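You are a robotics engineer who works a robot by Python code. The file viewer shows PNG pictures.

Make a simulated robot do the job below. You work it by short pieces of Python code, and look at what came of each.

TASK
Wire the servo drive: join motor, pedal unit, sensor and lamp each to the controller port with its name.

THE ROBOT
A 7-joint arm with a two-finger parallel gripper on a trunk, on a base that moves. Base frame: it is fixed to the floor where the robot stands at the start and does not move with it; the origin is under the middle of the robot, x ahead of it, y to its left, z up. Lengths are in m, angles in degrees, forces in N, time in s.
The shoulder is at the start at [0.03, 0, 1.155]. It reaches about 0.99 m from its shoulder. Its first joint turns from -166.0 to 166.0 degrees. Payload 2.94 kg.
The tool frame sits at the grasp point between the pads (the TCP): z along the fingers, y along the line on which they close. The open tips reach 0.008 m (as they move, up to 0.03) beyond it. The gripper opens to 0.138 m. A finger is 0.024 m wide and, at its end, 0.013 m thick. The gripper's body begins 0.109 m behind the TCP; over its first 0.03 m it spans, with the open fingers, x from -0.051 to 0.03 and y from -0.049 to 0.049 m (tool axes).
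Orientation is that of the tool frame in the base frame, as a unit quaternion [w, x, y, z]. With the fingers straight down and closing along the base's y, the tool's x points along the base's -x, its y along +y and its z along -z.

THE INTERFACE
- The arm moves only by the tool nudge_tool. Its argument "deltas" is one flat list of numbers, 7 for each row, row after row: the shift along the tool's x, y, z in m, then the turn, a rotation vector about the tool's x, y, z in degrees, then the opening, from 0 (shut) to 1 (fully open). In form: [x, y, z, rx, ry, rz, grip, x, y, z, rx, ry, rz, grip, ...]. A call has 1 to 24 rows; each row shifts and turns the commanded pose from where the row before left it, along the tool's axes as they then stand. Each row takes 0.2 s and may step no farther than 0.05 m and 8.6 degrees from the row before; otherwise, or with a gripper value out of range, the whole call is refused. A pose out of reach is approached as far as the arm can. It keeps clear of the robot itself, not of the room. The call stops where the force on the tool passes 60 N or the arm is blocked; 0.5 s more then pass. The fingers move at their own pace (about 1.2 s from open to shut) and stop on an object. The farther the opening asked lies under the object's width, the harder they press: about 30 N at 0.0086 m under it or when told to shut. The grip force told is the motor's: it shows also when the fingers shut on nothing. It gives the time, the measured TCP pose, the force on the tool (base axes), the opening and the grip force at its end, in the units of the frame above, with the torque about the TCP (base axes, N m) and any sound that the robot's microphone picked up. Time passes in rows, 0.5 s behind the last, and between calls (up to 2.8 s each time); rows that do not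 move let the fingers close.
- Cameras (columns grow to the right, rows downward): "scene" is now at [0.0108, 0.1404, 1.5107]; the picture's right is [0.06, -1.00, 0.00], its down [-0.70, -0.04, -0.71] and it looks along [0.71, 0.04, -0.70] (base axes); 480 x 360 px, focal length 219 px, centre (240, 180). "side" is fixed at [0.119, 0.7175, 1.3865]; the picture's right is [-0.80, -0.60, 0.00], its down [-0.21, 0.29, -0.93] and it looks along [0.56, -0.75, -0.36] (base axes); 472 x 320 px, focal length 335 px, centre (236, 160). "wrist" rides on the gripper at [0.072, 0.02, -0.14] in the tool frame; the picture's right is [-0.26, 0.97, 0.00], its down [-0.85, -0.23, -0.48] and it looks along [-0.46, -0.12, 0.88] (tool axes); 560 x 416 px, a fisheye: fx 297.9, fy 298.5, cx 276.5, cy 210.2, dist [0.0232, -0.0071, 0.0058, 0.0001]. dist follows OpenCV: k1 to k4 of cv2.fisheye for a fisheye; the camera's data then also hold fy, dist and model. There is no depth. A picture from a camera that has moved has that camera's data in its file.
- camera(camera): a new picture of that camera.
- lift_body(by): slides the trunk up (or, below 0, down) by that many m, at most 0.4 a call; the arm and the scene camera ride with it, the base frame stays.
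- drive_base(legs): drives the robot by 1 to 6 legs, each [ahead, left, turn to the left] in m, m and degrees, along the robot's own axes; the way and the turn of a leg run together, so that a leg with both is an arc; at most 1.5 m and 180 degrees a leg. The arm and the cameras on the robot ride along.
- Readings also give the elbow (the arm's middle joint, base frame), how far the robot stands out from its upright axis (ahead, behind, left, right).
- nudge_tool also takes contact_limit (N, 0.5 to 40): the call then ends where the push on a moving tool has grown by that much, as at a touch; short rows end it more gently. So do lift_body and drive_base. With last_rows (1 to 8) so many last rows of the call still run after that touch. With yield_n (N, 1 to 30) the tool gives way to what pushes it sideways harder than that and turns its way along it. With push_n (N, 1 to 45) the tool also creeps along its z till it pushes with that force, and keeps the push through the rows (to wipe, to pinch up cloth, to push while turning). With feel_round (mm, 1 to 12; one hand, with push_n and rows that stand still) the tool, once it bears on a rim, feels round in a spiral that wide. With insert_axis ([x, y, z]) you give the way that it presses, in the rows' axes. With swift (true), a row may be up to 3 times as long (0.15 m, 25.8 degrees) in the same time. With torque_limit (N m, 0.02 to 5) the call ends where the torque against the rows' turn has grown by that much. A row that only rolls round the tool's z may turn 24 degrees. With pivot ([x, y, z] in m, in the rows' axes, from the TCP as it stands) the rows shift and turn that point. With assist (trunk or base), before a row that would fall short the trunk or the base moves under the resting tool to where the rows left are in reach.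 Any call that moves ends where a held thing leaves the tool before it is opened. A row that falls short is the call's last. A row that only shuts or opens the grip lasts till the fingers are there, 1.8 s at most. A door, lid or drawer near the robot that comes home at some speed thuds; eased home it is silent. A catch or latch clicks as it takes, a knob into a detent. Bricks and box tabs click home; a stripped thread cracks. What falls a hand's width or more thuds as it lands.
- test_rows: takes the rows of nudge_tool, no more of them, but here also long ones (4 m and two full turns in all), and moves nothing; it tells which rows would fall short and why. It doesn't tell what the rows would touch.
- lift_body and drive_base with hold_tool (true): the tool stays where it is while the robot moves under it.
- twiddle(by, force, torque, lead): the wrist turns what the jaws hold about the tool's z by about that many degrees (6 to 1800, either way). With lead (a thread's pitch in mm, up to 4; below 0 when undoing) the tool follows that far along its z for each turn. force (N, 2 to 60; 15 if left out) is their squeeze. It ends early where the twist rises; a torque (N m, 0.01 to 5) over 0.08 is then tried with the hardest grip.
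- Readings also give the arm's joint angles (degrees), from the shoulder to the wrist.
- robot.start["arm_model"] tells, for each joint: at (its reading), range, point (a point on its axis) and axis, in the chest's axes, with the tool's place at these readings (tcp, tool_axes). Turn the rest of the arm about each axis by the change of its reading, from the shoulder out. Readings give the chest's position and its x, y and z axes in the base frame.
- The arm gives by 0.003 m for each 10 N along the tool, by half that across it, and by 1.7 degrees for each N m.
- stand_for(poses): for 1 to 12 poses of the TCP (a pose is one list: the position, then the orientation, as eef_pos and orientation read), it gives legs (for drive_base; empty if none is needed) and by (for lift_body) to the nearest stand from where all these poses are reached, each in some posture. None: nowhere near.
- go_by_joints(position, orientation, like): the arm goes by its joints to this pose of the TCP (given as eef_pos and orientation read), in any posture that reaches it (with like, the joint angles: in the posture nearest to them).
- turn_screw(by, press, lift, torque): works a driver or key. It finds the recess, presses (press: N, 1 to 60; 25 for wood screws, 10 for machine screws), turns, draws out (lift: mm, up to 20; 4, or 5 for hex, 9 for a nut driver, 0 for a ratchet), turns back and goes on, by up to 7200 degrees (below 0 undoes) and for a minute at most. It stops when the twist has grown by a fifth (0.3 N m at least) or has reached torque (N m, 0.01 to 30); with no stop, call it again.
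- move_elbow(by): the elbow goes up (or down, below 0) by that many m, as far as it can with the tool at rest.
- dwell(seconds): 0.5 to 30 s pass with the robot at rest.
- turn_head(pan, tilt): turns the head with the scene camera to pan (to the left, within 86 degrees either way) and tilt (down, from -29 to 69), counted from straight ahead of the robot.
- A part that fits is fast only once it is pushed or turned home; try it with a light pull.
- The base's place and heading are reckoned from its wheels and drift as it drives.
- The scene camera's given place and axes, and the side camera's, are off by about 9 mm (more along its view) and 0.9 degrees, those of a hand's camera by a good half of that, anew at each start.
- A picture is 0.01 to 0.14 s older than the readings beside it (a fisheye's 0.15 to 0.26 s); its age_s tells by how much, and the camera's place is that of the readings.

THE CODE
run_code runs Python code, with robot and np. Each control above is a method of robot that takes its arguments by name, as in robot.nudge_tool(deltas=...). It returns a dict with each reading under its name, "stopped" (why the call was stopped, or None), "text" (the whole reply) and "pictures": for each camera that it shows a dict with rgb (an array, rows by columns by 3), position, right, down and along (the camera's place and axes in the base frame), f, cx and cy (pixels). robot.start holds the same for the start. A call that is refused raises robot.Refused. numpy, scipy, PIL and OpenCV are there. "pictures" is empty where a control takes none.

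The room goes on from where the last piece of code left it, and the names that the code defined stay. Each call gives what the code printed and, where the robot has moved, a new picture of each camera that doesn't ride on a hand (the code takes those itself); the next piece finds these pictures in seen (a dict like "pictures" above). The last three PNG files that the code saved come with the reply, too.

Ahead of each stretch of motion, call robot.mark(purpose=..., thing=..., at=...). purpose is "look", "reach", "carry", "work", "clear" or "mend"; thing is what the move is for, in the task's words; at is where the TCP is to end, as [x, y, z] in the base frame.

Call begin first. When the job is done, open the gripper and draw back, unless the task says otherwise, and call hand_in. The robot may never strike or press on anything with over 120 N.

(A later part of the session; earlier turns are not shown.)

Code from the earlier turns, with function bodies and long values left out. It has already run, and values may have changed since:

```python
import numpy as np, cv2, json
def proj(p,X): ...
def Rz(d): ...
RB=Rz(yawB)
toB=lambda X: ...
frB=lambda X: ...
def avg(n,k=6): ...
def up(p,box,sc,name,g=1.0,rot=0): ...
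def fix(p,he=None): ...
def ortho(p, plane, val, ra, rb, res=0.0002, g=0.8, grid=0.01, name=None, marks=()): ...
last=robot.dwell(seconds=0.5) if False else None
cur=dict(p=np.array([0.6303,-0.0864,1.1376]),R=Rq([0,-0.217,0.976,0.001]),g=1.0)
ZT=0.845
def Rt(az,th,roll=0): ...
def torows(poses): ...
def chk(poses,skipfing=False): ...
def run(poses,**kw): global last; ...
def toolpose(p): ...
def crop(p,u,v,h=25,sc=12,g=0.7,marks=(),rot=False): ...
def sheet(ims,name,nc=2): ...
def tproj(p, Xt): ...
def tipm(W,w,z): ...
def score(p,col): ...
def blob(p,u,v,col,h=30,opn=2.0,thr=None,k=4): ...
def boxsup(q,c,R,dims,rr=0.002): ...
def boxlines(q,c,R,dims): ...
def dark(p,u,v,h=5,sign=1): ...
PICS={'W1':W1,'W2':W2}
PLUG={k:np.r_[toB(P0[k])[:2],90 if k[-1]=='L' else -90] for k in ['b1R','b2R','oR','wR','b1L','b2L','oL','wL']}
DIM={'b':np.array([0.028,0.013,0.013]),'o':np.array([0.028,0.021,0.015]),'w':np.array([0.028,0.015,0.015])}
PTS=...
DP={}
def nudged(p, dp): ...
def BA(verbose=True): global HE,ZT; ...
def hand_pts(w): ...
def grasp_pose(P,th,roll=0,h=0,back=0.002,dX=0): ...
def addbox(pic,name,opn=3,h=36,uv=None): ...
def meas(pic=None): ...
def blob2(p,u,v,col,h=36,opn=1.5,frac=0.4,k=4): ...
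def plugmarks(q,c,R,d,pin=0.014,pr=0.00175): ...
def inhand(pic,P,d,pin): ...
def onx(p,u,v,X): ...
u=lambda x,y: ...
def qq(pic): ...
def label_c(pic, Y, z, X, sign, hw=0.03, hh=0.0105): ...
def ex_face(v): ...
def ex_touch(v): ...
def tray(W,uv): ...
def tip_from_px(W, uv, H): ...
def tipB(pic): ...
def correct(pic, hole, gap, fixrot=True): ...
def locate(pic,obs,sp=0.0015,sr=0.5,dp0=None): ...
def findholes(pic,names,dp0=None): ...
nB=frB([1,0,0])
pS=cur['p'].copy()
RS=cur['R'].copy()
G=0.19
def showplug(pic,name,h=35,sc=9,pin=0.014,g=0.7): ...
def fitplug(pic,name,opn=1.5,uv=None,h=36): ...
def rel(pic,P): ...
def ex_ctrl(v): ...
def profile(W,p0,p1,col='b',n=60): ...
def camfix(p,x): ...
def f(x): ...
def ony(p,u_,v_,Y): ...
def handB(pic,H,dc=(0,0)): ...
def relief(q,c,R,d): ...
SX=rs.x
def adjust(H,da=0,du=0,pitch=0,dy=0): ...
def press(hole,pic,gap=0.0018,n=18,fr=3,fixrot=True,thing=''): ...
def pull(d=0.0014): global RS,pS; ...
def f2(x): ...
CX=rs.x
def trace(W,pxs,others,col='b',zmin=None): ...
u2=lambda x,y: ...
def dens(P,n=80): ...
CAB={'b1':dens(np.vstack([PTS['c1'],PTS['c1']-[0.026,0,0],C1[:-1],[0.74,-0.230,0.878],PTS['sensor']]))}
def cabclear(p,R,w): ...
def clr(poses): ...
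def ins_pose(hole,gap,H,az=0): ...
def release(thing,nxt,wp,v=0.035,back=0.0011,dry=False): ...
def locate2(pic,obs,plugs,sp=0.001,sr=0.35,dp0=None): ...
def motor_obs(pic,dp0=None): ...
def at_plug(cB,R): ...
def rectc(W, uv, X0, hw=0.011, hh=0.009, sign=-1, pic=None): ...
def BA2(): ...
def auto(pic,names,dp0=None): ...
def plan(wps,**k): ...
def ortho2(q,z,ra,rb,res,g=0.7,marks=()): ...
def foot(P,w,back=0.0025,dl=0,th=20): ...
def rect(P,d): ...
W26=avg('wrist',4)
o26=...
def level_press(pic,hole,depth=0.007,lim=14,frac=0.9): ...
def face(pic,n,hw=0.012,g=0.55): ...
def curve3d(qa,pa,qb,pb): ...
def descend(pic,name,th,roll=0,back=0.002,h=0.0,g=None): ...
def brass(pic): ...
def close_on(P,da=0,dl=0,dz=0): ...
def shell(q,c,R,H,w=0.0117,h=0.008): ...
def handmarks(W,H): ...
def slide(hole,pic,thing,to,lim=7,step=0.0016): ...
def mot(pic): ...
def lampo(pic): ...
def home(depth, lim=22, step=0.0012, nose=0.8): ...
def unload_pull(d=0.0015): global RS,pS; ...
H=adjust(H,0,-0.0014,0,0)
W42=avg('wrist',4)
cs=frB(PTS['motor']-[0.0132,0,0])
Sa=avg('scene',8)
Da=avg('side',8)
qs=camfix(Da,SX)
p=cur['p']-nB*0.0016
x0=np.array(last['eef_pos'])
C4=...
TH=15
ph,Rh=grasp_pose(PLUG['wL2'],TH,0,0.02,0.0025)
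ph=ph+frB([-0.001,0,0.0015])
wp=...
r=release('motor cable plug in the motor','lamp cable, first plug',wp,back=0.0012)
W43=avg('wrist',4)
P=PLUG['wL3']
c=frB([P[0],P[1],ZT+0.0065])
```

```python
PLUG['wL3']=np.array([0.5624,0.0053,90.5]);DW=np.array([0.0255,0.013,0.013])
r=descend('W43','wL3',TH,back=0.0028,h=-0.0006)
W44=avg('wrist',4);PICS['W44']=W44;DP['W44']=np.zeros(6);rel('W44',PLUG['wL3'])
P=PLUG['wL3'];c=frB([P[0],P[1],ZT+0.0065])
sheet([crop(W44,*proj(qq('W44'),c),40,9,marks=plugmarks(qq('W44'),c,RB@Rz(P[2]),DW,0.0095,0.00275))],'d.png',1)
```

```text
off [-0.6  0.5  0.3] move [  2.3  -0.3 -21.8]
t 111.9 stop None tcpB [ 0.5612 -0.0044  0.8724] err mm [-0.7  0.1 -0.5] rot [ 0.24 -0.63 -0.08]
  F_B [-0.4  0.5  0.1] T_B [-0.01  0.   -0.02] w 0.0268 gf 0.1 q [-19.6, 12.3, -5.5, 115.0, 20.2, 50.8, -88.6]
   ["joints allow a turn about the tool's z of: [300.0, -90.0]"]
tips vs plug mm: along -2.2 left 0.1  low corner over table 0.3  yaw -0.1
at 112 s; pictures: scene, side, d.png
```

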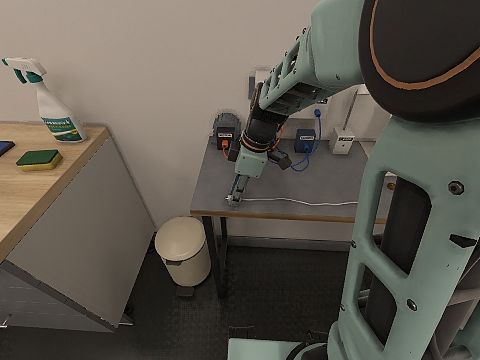

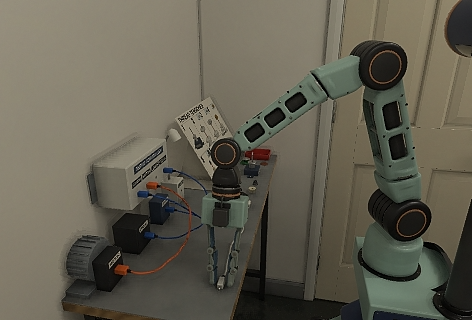

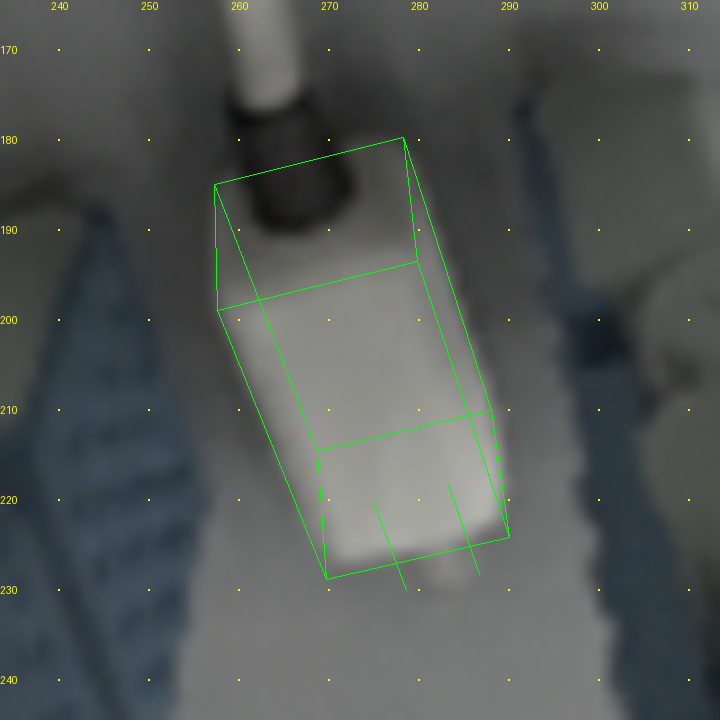

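```python
r=close_on(PLUG['wL3'],-0.0005,0,-0.0003)
assert 0.012<r['gripper_width']<0.017
W45=avg('wrist',4);PICS['W45']=W45;DP['W45']=np.zeros(6);rel('W45',PLUG['wL3'])
H=inhand('W45',PLUG['wL3'],DW,0.0095);H['pr']=0.00275
im1=crop(W45,275,210,34,9,g=0.7,marks=handmarks(W45,H))
pI,RI=ins_pose(PTS['c3'],0.008,H);pI=pI+frB([-0.0005,0,0.001])
p0,R0=cur['p'],cur['R']
Ra=Rt(76,TH);Rb=Rt(52,TH);Rc=Rt(24,TH);Rd=Rt(5,TH)
wp=[(p0+frB([0,-0.002,0.018]),R0,0),(at_plug([0.572,-0.018,0.915],Ra),Ra,0),(at_plug([0.603,-0.07,0.99],Rb),Rb,0),(at_plug([0.665,-0.15,1.028],Rc),Rc,0),(at_plug([0.728,-0.185,1.018],Rd),Rd,0),(pI,RI,0)]
poses=plan(wp,v=0.032);clr(poses)
assert min(cabclear(p,R,0.014)[1] for p,R,g in poses)>0.012
robot.mark(purpose='carry',thing='lamp cable plug to the LAMP port',at=ins_pose(PTS['c3'],0,H)[0].tolist())
r=run(poses)
W46=avg('wrist',4);PICS['W46']=W46
sheet([im1,crop(W46,275,214,34,9,g=0.7,marks=handmarks(W46,H)+[(proj(fix(W46),frB(PTS['c3'])),(255,0,0))])],'a.png');up(W46,(0,0,560,416),2.2,'b.png',0.7,180)
```

```text
t 113.2 stop None tcpB [ 0.5614 -0.0054  0.8711] err mm [-0.5 -0.4 -1.5] rot [ 0.24 -0.63 -0.08]
  F_B [-0.4  0.7  0.1] T_B [ 0.01 -0.    0.03] w 0.0141 gf 29.6 q [-19.5, 12.5, -5.5, 115.0, 20.3, 50.7, -88.8]
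   ['mean force: [-0.18, -0.38, 0.36]', "joints allow a turn about the tool's z of: [300.0, -90.0]"]
tips vs plug mm: along -4.0 left -1.8  low corner over table -0.5  yaw -0.1
in hand [-0.0049  0.0018  0.0262] [-0.9667  0.001   0.256 ]
[('ctrl', 0.173, 'o:prox', 0.057), ('ctrl', 0.174, 'o:fing', 0.068), ('ctrl', 0.174, 'o:fing', 0.064), ('ctrl', 0.173, 'o:tip', 0.063), ('ctrl', 0.168, 'o:tip', 0.065), ('ctrl', 0.164, 'b1:tip', 0.067), ('ctrl', 0.154, 'b1:tip', 0.059), ('ctrl', 0.141, 'o:tip', 0.061), ('ctrl', 0.124, 'o:tip', 0.059), ('ctrl', 0.103, 'o:tip', 0.049), ('ctrl', 0.08, 'o:tip', 0.034), ('ctrl', 0.056, 'o:tip', 0.031), ('ctrl', 0.033, 'b2:tip', 0.027), ('ctrl', 0.021, 'b2:fing', 0.026), ('ctrl', 0.021, 'b2:fing', 0.026)]
t 116.4 stop None tcpB [ 0.7534 -0.1887  1.0265] err mm [-0.2 -1.  -3.4] rot [ 0.45 -0.68 -0.01]
  F_B [ 0.3  0.1 -0.2] T_B [0.02 0.   0.01] w 0.0141 gf 29.6 q [-14.1, 22.5, -22.0, 75.6, 10.8, 68.2, -7.9]
   ["joints allow a turn about the tool's z of: [200.0, -170.0]"]
at 116 s; pictures: scene, side, a.png, b.png
```

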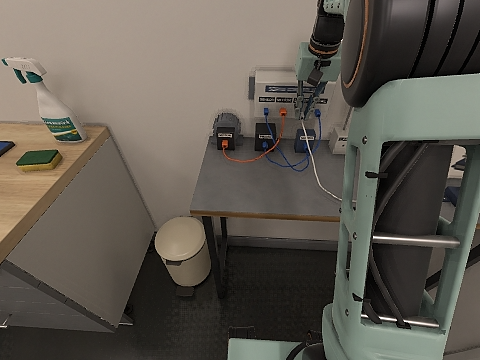

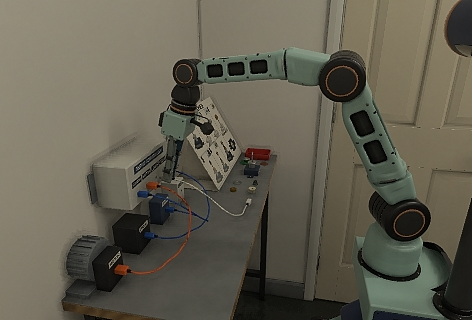

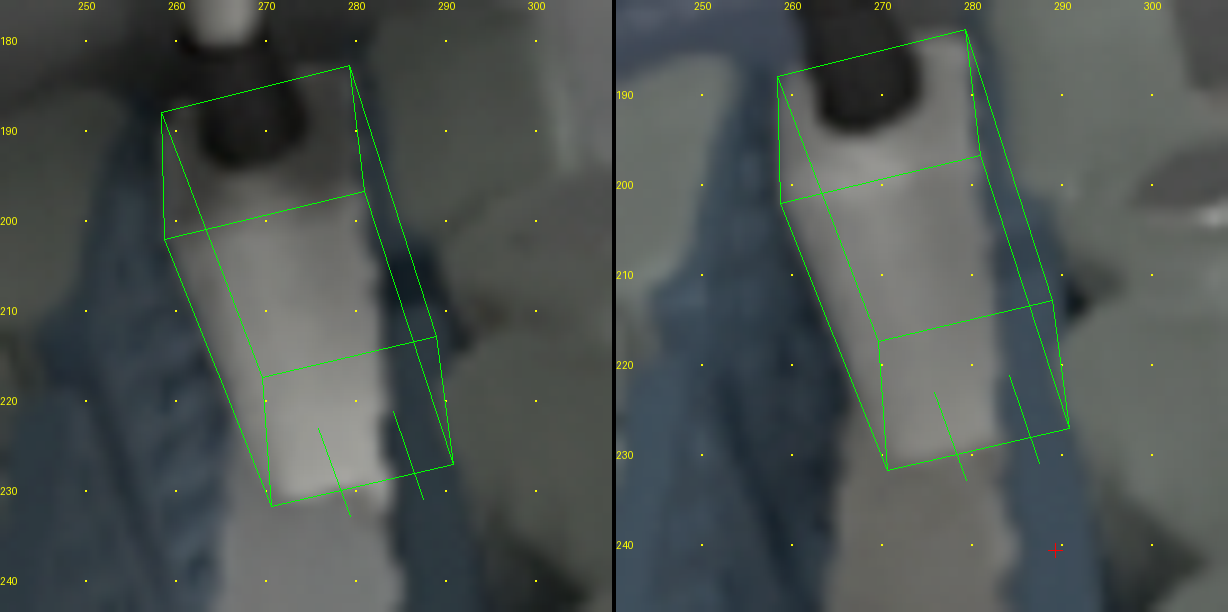

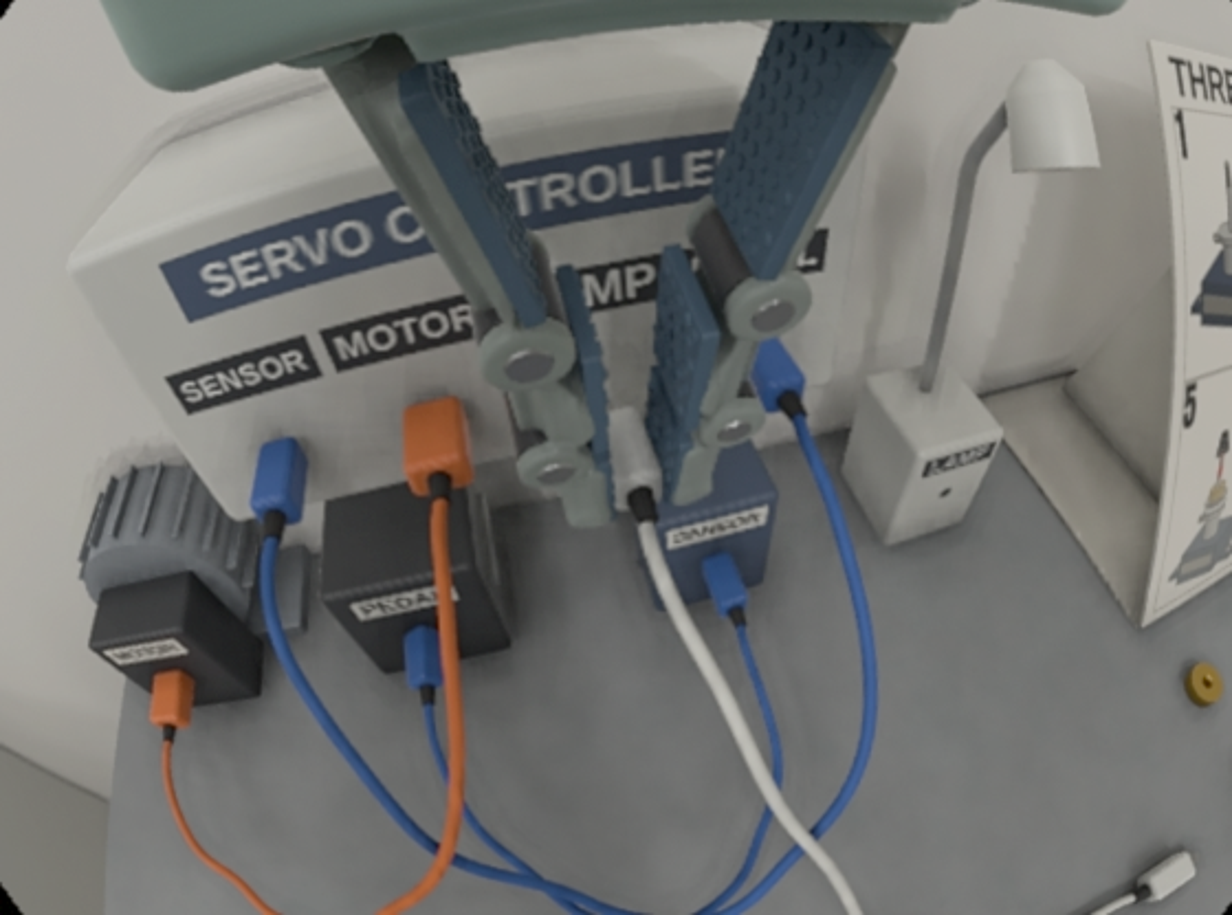

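```python
def facepatch(q,X0,Y,z,hw,hh,res=0.0002):
    A=np.arange(z+hh,z-hh-res/2,-res);B=np.arange(Y+hw,Y-hw-res/2,-res);AA,BB=np.meshgrid(A,B,indexing='ij')
    w_=proj(q,frB(np.stack([np.full_like(AA,X0),BB,AA],-1))).astype(np.float32)
    return cv2.remap(q['rgb'].astype(np.float32).mean(2),w_[...,0],w_[...,1],cv2.INTER_CUBIC)
def match(pic,ref,name,X0,Y,z,hw=0.012,hh=0.009,sr=0.006):
    T=facepatch(qq(ref),X0,Y,z,hw,hh);q=fix(PICS[pic]);I=facepatch(q,X0,Y,z,hw+sr,hh+sr)
    M=cv2.matchTemplate(I,T,cv2.TM_CCOEFF_NORMED);i,j=np.unravel_index(M.argmax(),M.shape);n=(M.shape[0]-1)/2;m=(M.shape[1]-1)/2
    PTS[name]=np.array([X0,Y,z]);print(name,'score',M.max().round(2),end='; ')
    return (name,proj(q,frB([X0,Y-(j-m)*0.0002,z-(i-n)*0.0002])))
locate('W26',[('c2',o26[0][1]),('c3',o26[1][1])]+o26[2:],sp=0.001,sr=0.4)
XC=PTS['c3'][0]
o46=[match('W46','W26','t1',XC,-0.072,1.037),match('W46','W26','t2',XC,-0.118,1.037),match('W46','W26','t3',XC,-0.10,1.070),match('W46','W26','t4',XC,-0.125,1.070),lampo('W46'),('brass',dark(W46,*u2(1207,682),4))]
locate('W46',o46,sp=0.0012,sr=0.3);print(tipB('W46'),PTS['c3'])
im=ortho(nudged(W46,DP['W46']),'x',XC,(0.98,1.09),(-0.27,-0.05),0.0002,name='a.png');im2=ortho(nudged(W26,DP['W26']),'x',XC,(0.98,1.09),(-0.27,-0.05),0.0002);sheet([im,im2],'a.png',1)
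```

```text
W26 dp [-1.2 -0.3  0.3] [ 0.11  0.46 -0.86] res [-0.1 -0.   0.  -0.1 -0.   0.1  0.1  0.1 -0.1 -0.1]
t1 score 0.95; t2 score 0.97; t3 score 0.96; t4 score 0.97; W46 dp [-3.6  1.3  0.8] [0.05 0.45 0.35] res [ 0.1 -0.3  0.2 -0.2  0.1  0.2 -0.2  0.2  0.  -0.2 -0.1  0.1]
(array([ 0.7828, -0.1879,  1.0048]), array([1.    , 0.0068, 0.0052])) [ 0.7957 -0.1877  1.0048]
at 116 s; pictures: a.png
```

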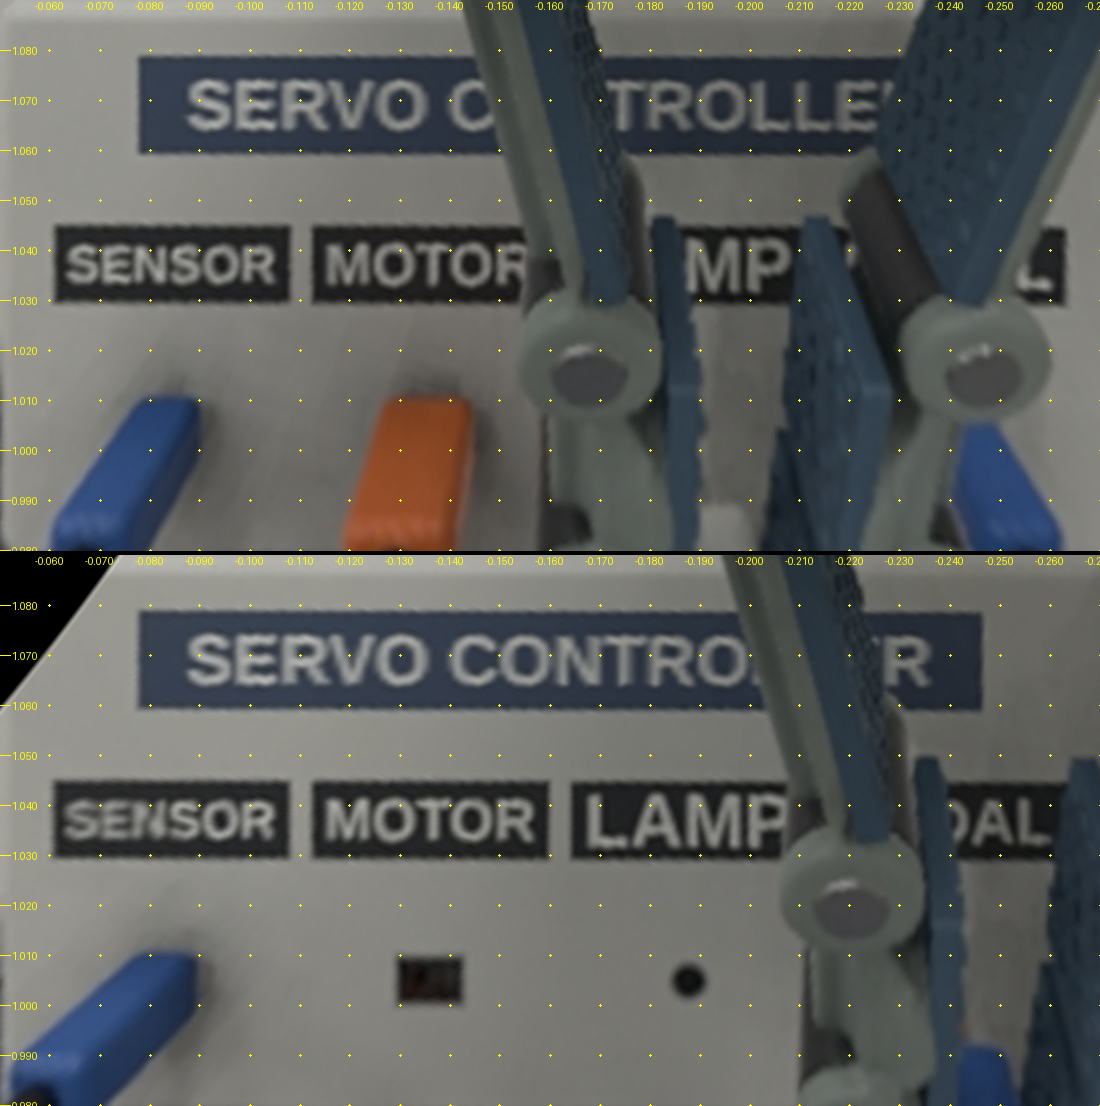

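```python
H=adjust(H,0.0013,-0.0007,0,-0.0001)
def slide(hole,pic,thing,to,lim=7,step=0.0016,gap=0.003):
    robot.mark(purpose='work',thing=thing,at=ins_pose(hole,-H['pin'],H)[0].tolist())
    p,R=correct(pic,hole,gap);n=int(np.ceil((gap+to)/step))
    poses=[(p,R,0)]+[(p+nB*(gap+to)*k/n,R,0) for k in range(1,n+1)]
    return run(poses+[poses[-1]],contact_limit=lim)
r=slide(PTS['c3'],'W46','lamp cable plug into the LAMP port',0.010,gap=0.0055)
def loc_ctrl(pic):
    o=[match(pic,'W26','t1',XC,-0.072,1.037),match(pic,'W26','t2',XC,-0.118,1.037),match(pic,'W26','t3',XC,-0.10,1.070),lampo(pic)]
    locate(pic,o,sp=0.0012,sr=0.3);print(tipB(pic))
W47=avg('wrist',4);PICS['W47']=W47;loc_ctrl('W47')
sheet([crop(W47,275,214,34,10,g=0.7,marks=[tproj(W47,H['tip']),(proj(qq('W47'),frB(PTS['c3'])),(255,0,0))])],'d.png',1)
```

```text
move tip mm [6.1 0.4 0.7] rot [-0.34  0.3  -0.39]
t 118.7 stop stopped in row 9: the force on the tool changed by as much as was asked; the commanded pose now lies on the row's line, as far along as the tool got tcpB [ 0.7652 -0.1874  1.0287] err mm [0. 0. 0.] rot [0. 0. 0.]
  F_B [-1.  -0.1 -0.9] T_B [0.01 0.   0.03] w 0.0141 gf 29.9 q [-13.5, 25.2, -21.9, 71.3, 10.9, 70.4, -7.2]
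   ["joints allow a turn about the tool's z of: [200.0, -180.0]", "stopped in row 9: the force on the tool changed by as much as was asked; the commanded pose now lies on the row's line, as far along as the tool got"]
t1 score 0.97; t2 score 0.99; t3 score 0.98; W47 dp [-0.   0.  -1.2] [ 0.07 -0.03 -0.  ] res [ 0.   0.1 -0.  -0.  -0.  -0.1  0.  -0. ]
(array([ 0.8002, -0.1882,  1.0046]), array([ 1.    , -0.0056,  0.0015]))
at 119 s; pictures: scene, side, d.png
```

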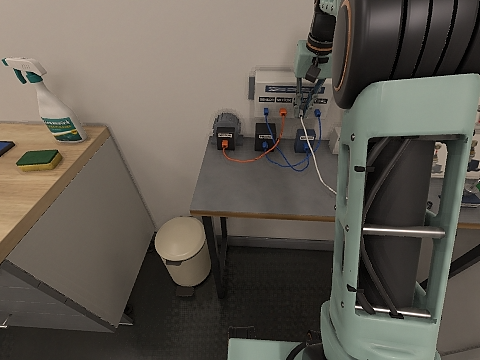

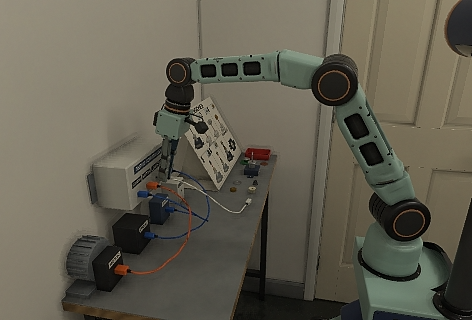

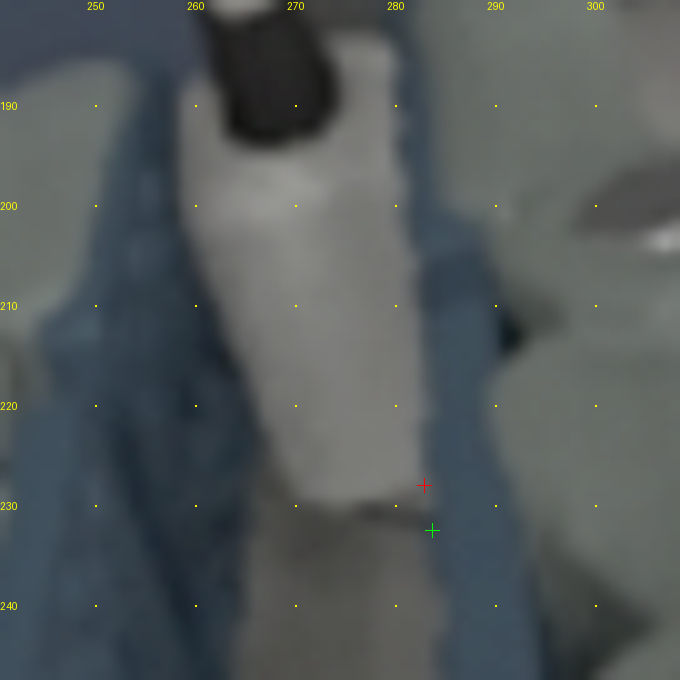

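```python
r=home(0.0128,nose=0.5)
if 'snap' in r['text']:
    if r['stopped']: r=pull(0.0024)
    else: r=unload_pull(0.0022)
    print('mean in bench axes',toB(r['mean force']) if 'mean force' in r else None)
W48=avg('wrist',4);PICS['W48']=W48;loc_ctrl('W48')
cs=frB(PTS['c3']-[0.013,0,0]);Sa=avg('scene',8);Da=avg('side',8);qsc=camfix(Sa,CX);qs=camfix(Da,SX)
sheet([crop(W48,275,212,40,9,g=0.7,marks=boxlines(qq('W48'),cs,RB,H['d'])),crop(Da,205,205,60,6,g=0.6)],'a.png');up(W48,(0,0,560,416),2.2,'b.png',0.7,180)
ortho(nudged(W48,DP['W48']),'z',ZT+0.0128,(0.53,0.64),(-0.42,-0.30),0.00015,name='c.png')
```

```text
t 121.0 stop None tcpB [ 0.7707 -0.1886  1.0275] err mm [-7.1 -1.1 -1. ] rot [0.24 0.66 0.28]
  F_B [-14.8   1.3  -1.5] T_B [0.02 0.39 0.05] w 0.0141 gf 30.3 q [-12.7, 26.7, -21.6, 69.1, 11.5, 71.5, -7.5]
   ["joints allow a turn about the tool's z of: [200.0, -180.0]", 'heard: snap']
t 122.1 stop None tcpB [ 0.7709 -0.1876  1.0287] err mm [ 2.4 -0.1  0.2] rot [ 0.02 -0.47  0.05]
  F_B [ 4.7 -0.1 -1.9] T_B [-0.02 -0.04  0.05] w 0.0141 gf 29.5 q [-13.4, 25.1, -21.7, 71.5, 11.1, 69.2, -7.3]
   ['mean force: [3.68, 1.8, -2.52]', "joints allow a turn about the tool's z of: [200.0, -180.0]"]
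moved mm [0.1507 1.0331 1.2   ]
mean in bench axes [ 4.0959  0.0761 -2.52  ]
t1 score 0.96; t2 score 0.99; t3 score 0.99; W48 dp [ 0.4  0.8 -0.4] [ 0.18 -0.01 -0.06] res [ 0.1  0.1  0.1  0.1 -0.1 -0.1  0.  -0. ]
(array([ 0.8056, -0.1883,  1.0047]), array([ 0.9998, -0.0052,  0.0183]))
at 122 s; pictures: scene, side, a.png, b.png, c.png
```

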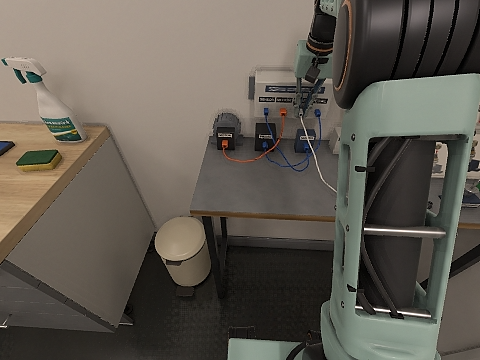

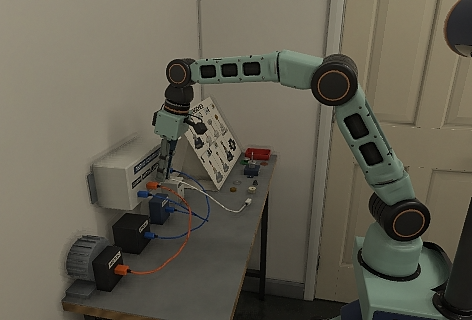

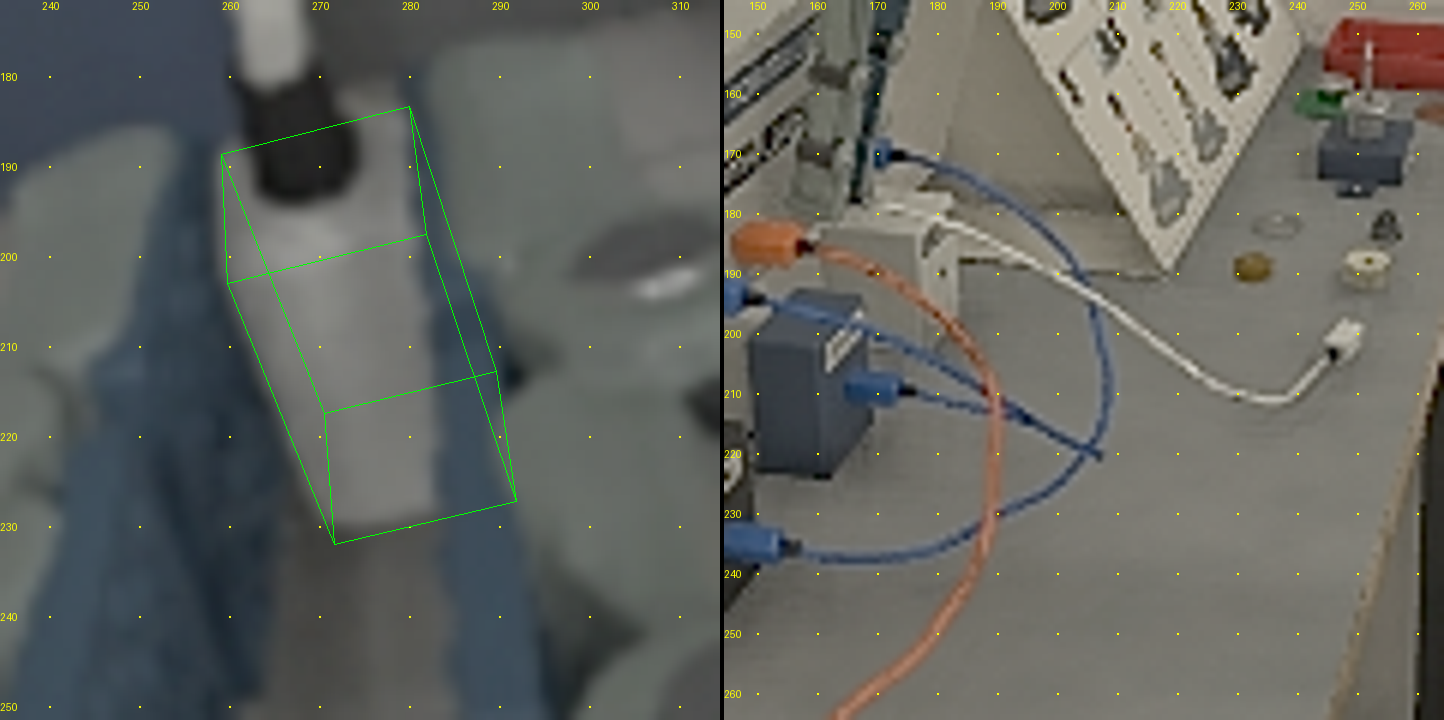

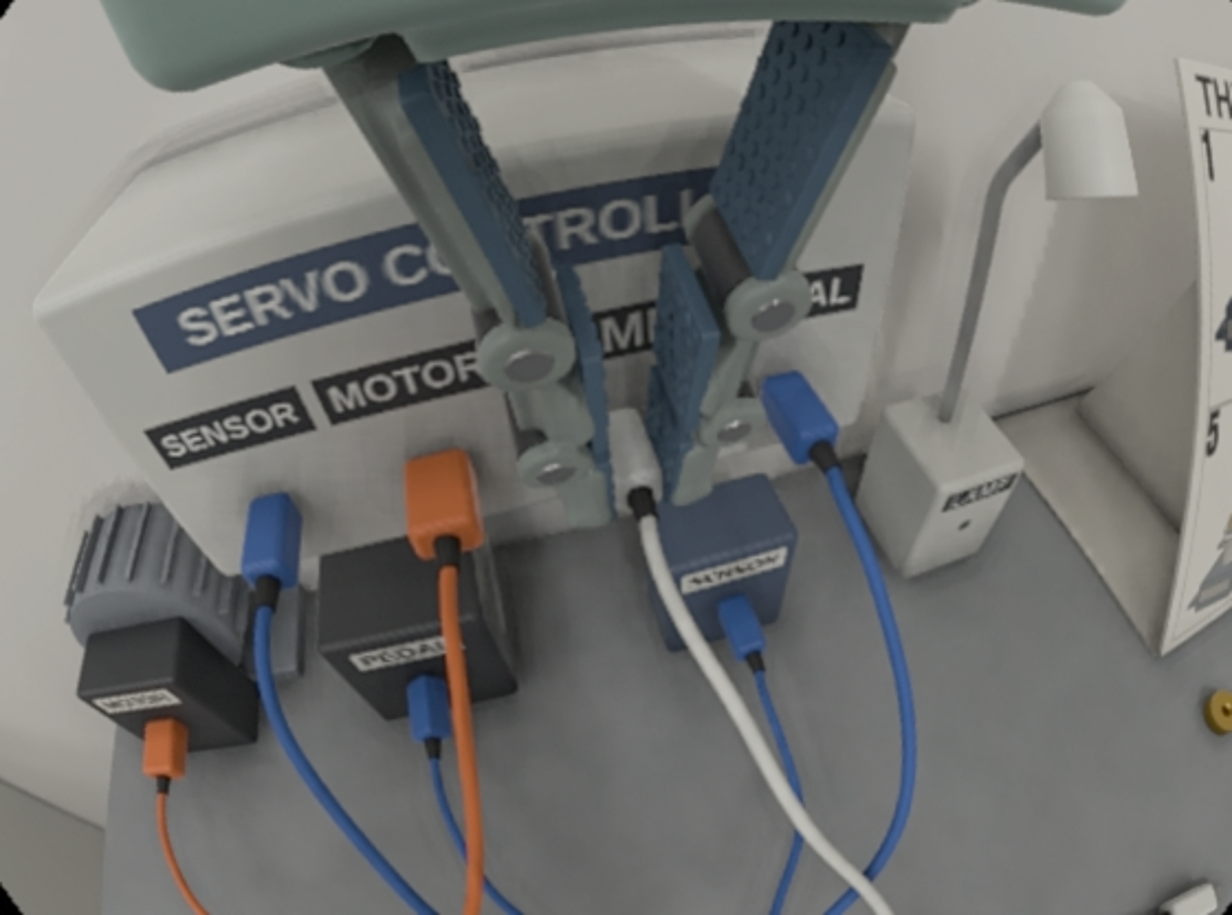

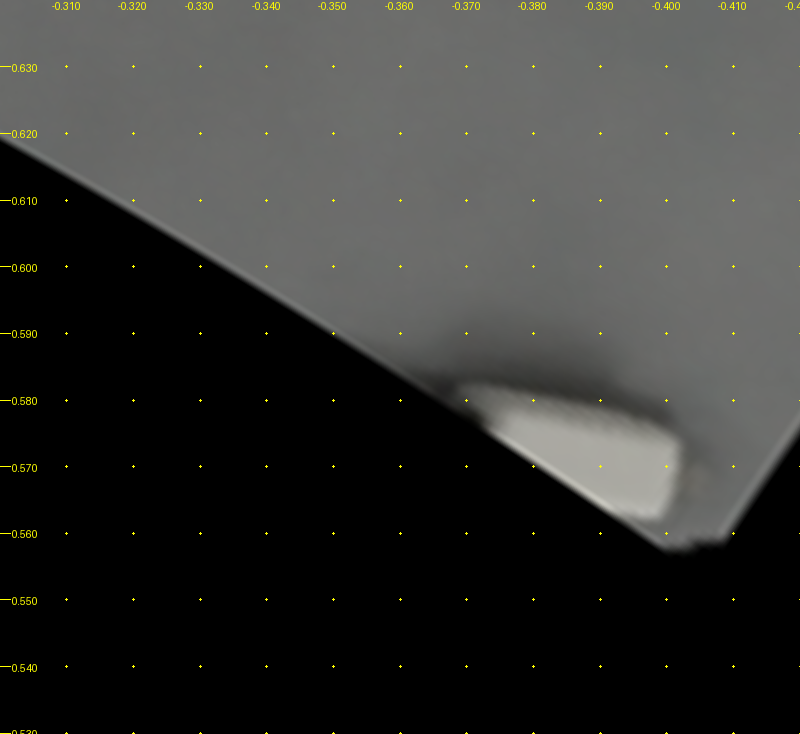

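```python
C5=curve3d(qs,[(175,179),(185,183),(195,188),(205,193.5),(215,200.5),(225,208.5),(235,211),(241,208)],qsc,[(302,116),(304,128),(307,139),(312,153),(317,168),(321,178),(328,187),(337,194),(350,199),(362,202)])
print(C5)
CAB['w']=dens(np.vstack([PTS['c3'],PTS['c3']-[0.03,0,0],C5]))
PLUG['wR2']=np.array([0.5705,-0.388,-100.]);TH=22
ph,Rh=grasp_pose(PLUG['wR2'],TH,0,0.02,0.0025);ph=ph+frB([0,0,0.0015])
wp=[(pS+frB([-0.010,0,0.026]),RS,G),(frB([0.715,-0.245,1.072]),Rt(-18,17),G),(frB([0.635,-0.335,1.01]),Rt(-58,20),G),(frB([0.585,-0.37,0.945]),Rt(-88,22),G),(ph,Rh,G)]
poses=release('','',wp,dry=True);print(robot.test_rows(deltas=[float(x) for x in torows(poses).ravel()])['text'])
```

```text
[[ 0.7391 -0.1902  1.0021]
 [ 0.7116 -0.1929  0.9911]
 [ 0.6857 -0.1999  0.9749]
 [ 0.6609 -0.2106  0.9555]
 [ 0.6363 -0.2255  0.9276]
 [ 0.612  -0.244   0.8945]
 [ 0.5875 -0.2702  0.8742]
 [ 0.5682 -0.2663  0.8887]]
[('ctrl', 0.011, 'w:tip', 0.016), ('ctrl', 0.023, 'w:tip', 0.026), ('ctrl', 0.04, 'w:tip', 0.036), ('ctrl', 0.055, 'b2:tip', 0.041), ('ctrl', 0.069, 'b2:tip', 0.041), ('ctrl', 0.082, 'b2:tip', 0.045), ('ctrl', 0.096, 'b2:tip', 0.055), ('lamph', 0.103, 'b2:fing', 0.066), ('lamph', 0.113, 'b2:fing', 0.076), ('lamph', 0.122, 'b2:fing', 0.089), ('lamph', 0.13, 'b2:prox', 0.099), ('card', 0.135, 'b2:body', 0.105), ('card', 0.131, 'b2:cam', 0.099), ('card', 0.126, 'b2:cam', 0.076), ('card', 0.119, 'b2:cam', 0.055), ('card', 0.116, 'b2:cam', 0.046), ('card', 0.116, 'b2:cam', 0.046)]
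every row is in reach
at 122 s; pictures: scene, side
```

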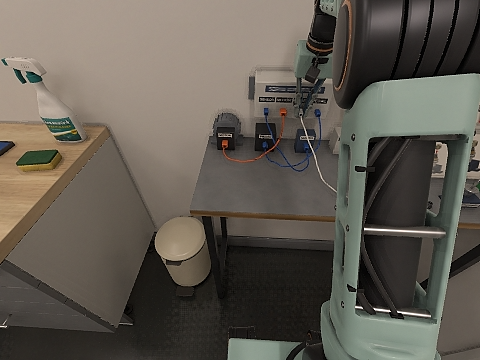

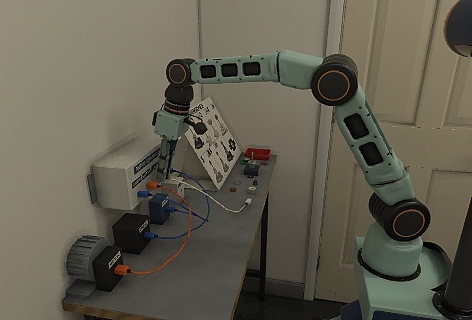

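```python
C5[-1]=[0.578,-0.325,0.85];CAB['w']=dens(np.vstack([PTS['c3'],PTS['c3']-[0.03,0,0],C5]))
r=release('lamp cable plug in the LAMP port','lamp cable, second plug',wp,back=0.0003)
W49=avg('wrist',4);PICS['W49']=W49;up(W49,(0,0,560,416),2.2,'a.png',0.7,180);DP['W49']=np.zeros(6)
PLUG['wR3']=fitplug('W49','wR2',3);rel('W49',PLUG['wR3'])
P=PLUG['wR3'];c=frB([P[0],P[1],ZT+0.0065])
sheet([crop(W49,*proj(qq('W49'),c),32,10,marks=plugmarks(qq('W49'),c,RB@Rz(P[2]),DW,0.0095,0.00275)),crop(W49,*proj(qq('W49'),c),32,10,g=1)],'b.png')
```

```text
[('ctrl', 0.01, 'w:tip', 0.016), ('ctrl', 0.023, 'w:tip', 0.026), ('ctrl', 0.04, 'w:tip', 0.036), ('ctrl', 0.055, 'b2:tip', 0.041), ('ctrl', 0.069, 'b2:tip', 0.041), ('ctrl', 0.082, 'b2:tip', 0.045), ('ctrl', 0.095, 'b2:tip', 0.055), ('lamph', 0.103, 'b2:fing', 0.066), ('lamph', 0.113, 'b2:fing', 0.076), ('lamph', 0.122, 'b2:fing', 0.089), ('lamph', 0.13, 'b2:prox', 0.099), ('card', 0.135, 'w:tip', 0.096), ('card', 0.131, 'w:tip', 0.082), ('card', 0.126, 'w:tip', 0.066), ('card', 0.119, 'w:tip', 0.054), ('card', 0.116, 'b2:cam', 0.046), ('card', 0.116, 'b2:cam', 0.046)]
t 122.8 stop None tcpB [ 0.7708 -0.1895  1.029 ] err mm [ 0.4 -2.1  0.5] rot [0.14 0.1  0.04]
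  F_B [ 0.2  0.1 -0.6] T_B [-0.    0.01 -0.02] w 0.0259 gf 0.0 q [-13.2, 25.7, -21.7, 70.4, 11.1, 70.2, -7.2]
   ["joints allow a turn about the tool's z of: [200.0, -180.0]"]
t 126.5 stop None tcpB [ 0.5719 -0.3752  0.8953] err mm [-0.9 -0.3  0.3] rot [-0.16 -0.16 -0.31]
  F_B [-0.  -0.3  0. ] T_B [-0.02  0.04  0.02] w 0.0259 gf 0.0 q [-23.1, 18.9, -42.5, 109.3, -11.4, 54.2, 89.4]
   ["joints allow a turn about the tool's z of: [150.0, -270.0]"]
wR2 [  0.5691  -0.3878 -99.3618] rms 1.12
tips vs plug mm: along -2.8 left -0.8  low corner over table 22.1  yaw -1.0
at 127 s; pictures: scene, side, a.png, b.png
```

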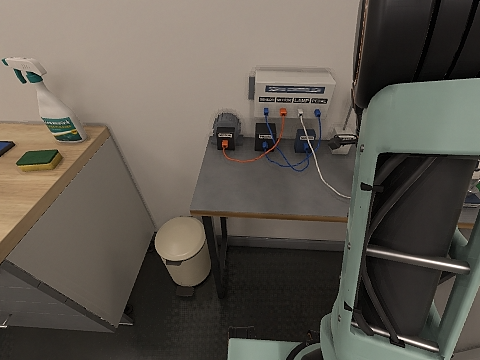

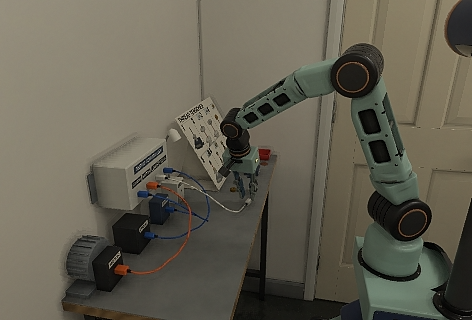

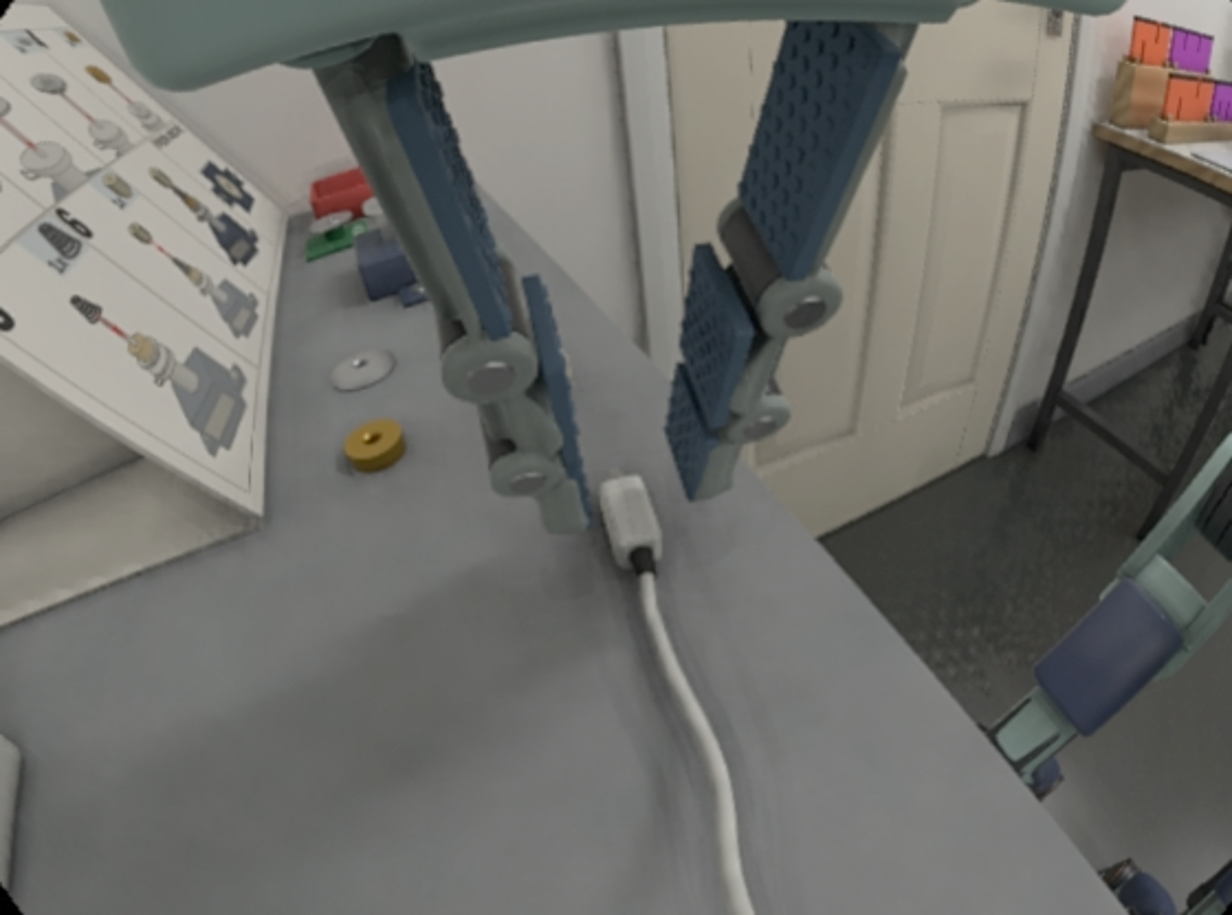

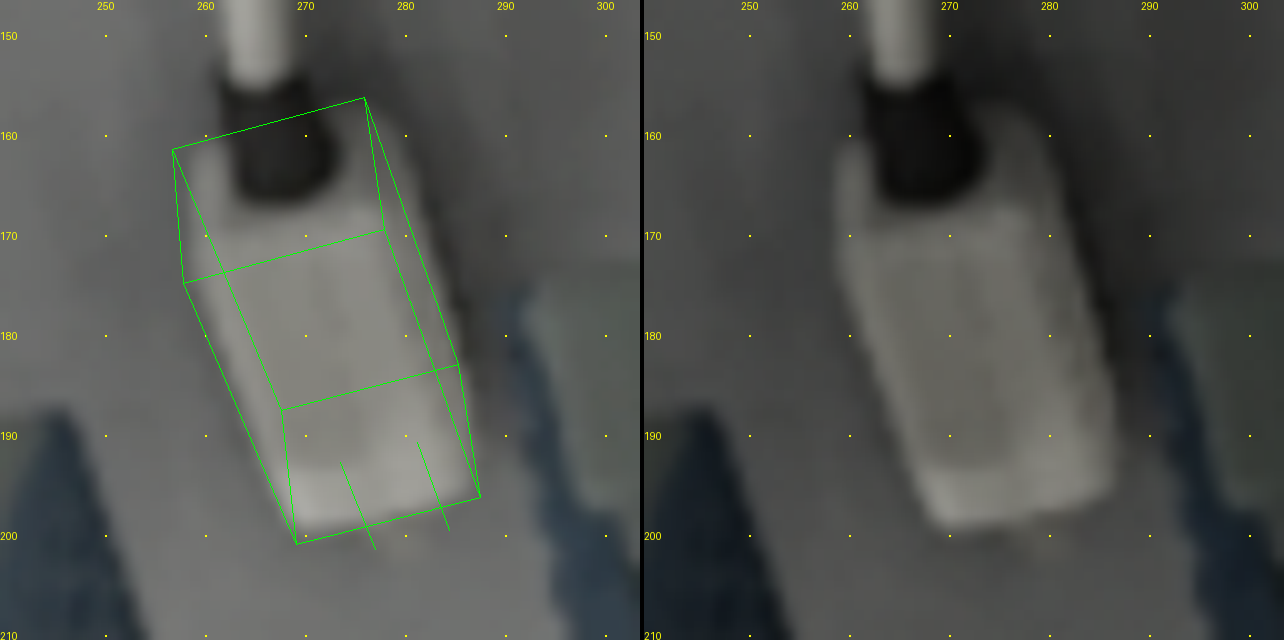

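```python
PLUG['wR3']=np.array([0.5697,-0.3879,-101.8])
r=descend('W49','wR3',TH,back=0.0028,h=-0.0003)
W50=avg('wrist',4);PICS['W50']=W50;locate('W50',brass('W50'),sp=0.001,sr=0.25);rel('W50',PLUG['wR3'])
P=PLUG['wR3'];c=frB([P[0],P[1],ZT+0.0065])
sheet([crop(W50,*proj(qq('W50'),c),40,9,marks=plugmarks(qq('W50'),c,RB@Rz(P[2]),DW,0.0095,0.00275))],'d.png',1)
```

```text
off [ 2.1 -0.8  0.3] move [  1.8  -0.5 -21.5]
t 128.3 stop None tcpB [ 0.5763 -0.375   0.875 ] err mm [1.7 0.3 1.5] rot [ 0.05 -0.09 -0.25]
  F_B [-0.6 -0.8 -0.8] T_B [-0.02  0.01  0.  ] w 0.0259 gf 0.1 q [-21.8, 21.7, -41.8, 109.5, -9.4, 52.1, 89.8]
   ["joints allow a turn about the tool's z of: [140.0, -280.0]"]
W50 dp [-0.4  0.2 -0.5] [ 0.06  0.05 -0.03] res [-0.1 -0. ]
tips vs plug mm: along -3.1 left 2.4  low corner over table 2.7  yaw 0.1
at 128 s; pictures: scene, side, d.png
```

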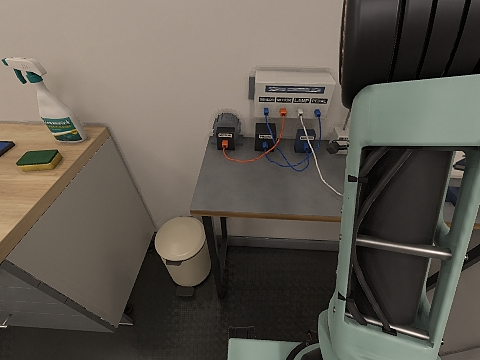

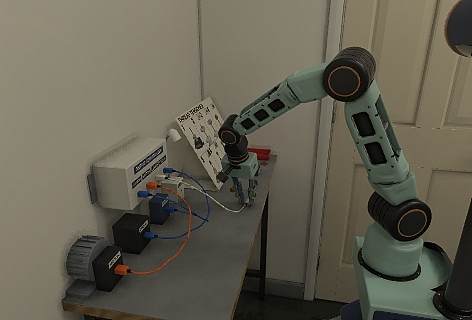

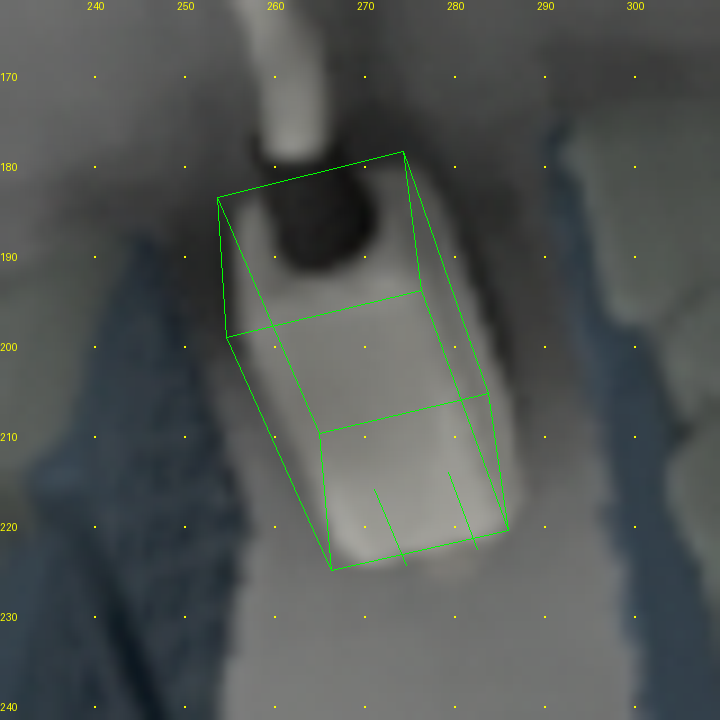

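```python
r=close_on(PLUG['wR3'],0.0008,-0.0014,-0.0018)
assert 0.012<r['gripper_width']<0.017
W51=avg('wrist',4);PICS['W51']=W51;locate('W51',brass('W51'),sp=0.001,sr=0.25);rel('W51',PLUG['wR3'])
H=inhand('W51',PLUG['wR3'],DW,0.0095);H['pr']=0.00275
im1=crop(W51,275,210,34,9,g=0.7,marks=handmarks(W51,H))
pI,RI=ins_pose(PTS['lamp'],0.009,H);pI=pI+RI[:,1]*0.004+frB([0,0,0.0005])
p0,R0=cur['p'],cur['R'];CW=CAB.pop('w')
Ra=Rt(-78,TH);Rb=Rt(-42,TH);Rc=Rt(-10,TH)
wp=[(p0+frB([0.003,0,0.016]),R0,0),(at_plug([0.61,-0.392,0.885],Ra),Ra,0),(at_plug([0.675,-0.385,0.888],Rb),Rb,0),(at_plug([0.738,-0.364,0.884],Rc),Rc,0),(pI,RI,0)]
poses=plan(wp,v=0.028);clr(poses+[ins_pose(PTS['lamp'],-0.0095,H)+(0,)])
assert min(cabclear(p,R,0.014)[1] for p,R,g in poses)>0.012 and chk(poses)[2][1]>0.01
robot.mark(purpose='carry',thing='lamp cable plug to the lamp',at=ins_pose(PTS['lamp'],0,H)[0].tolist())
r=run(poses+[poses[-1]])
W52=avg('wrist',4);PICS['W52']=W52
sheet([im1,crop(W52,275,214,34,9,g=0.7,marks=handmarks(W52,H)+[(proj(fix(W52),frB(PTS['lamp'])),(255,0,0))])],'a.png');up(W52,(0,0,560,416),2.2,'b.png',0.7,180)
```

```text
t 129.5 stop None tcpB [ 0.5732 -0.3756  0.8734] err mm [0.1 0.2 1.7] rot [ 0.05 -0.09 -0.25]
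  F_B [ 0.6 -0.6 -1.4] T_B [-0.    0.02 -0.01] w 0.014 gf 30.0 q [-21.7, 21.6, -41.9, 109.9, -9.5, 51.7, 89.7]
   ['mean force: [-0.07, -0.23, -0.12]', "joints allow a turn about the tool's z of: [140.0, -280.0]"]
W51 dp [ 0.   0.6 -0.9] [0.12 0.07 0.05] res [-0.  -0.1]
tips vs plug mm: along -2.8 left 0.3  low corner over table 1.6  yaw 0.2
in hand [-0.0027 -0.0003  0.0296] [-0.9289 -0.0042  0.3703]
[('card', 0.115, 'b2:cam', 0.038), ('card', 0.113, 'b2:cam', 0.049), ('card', 0.107, 'b2:cam', 0.058), ('card', 0.101, 'b2:cam', 0.065), ('card', 0.095, 'b2:cam', 0.071), ('card', 0.09, 'b2:body', 0.072), ('card', 0.087, 'b2:body', 0.07), ('card', 0.082, 'b2:body', 0.068), ('card', 0.073, 'b2:body', 0.067), ('card', 0.066, 'b2:body', 0.067), ('card', 0.063, 'b2:body', 0.066), ('card', 0.064, 'b2:body', 0.065), ('lampb', 0.053, 'b2:body', 0.064), ('lampb', 0.039, 'b2:body', 0.064), ('lampb', 0.027, 'b2:body', 0.063), ('lampb', 0.021, 'b2:body', 0.062), ('lampb', 0.021, 'b2:body', 0.062), ('lampb', 0.003, 'b2:body', 0.064)]
t 133.2 stop None tcpB [ 0.7492 -0.3549  0.9088] err mm [-0.8  2.1  1.6] rot [-0.1  -0.19 -0.2 ]
  F_B [ 0.4  0.3 -0.5] T_B [ 0.02  0.   -0.01] w 0.014 gf 29.8 q [14.4, 25.4, -7.6, 91.3, 15.4, 43.6, -29.6]
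   ['mean force: [0.12, 0.47, -0.15]', "joints allow a turn about the tool's z of: [230.0, -190.0]"]
at 133 s; pictures: scene, side, a.png, b.png
```

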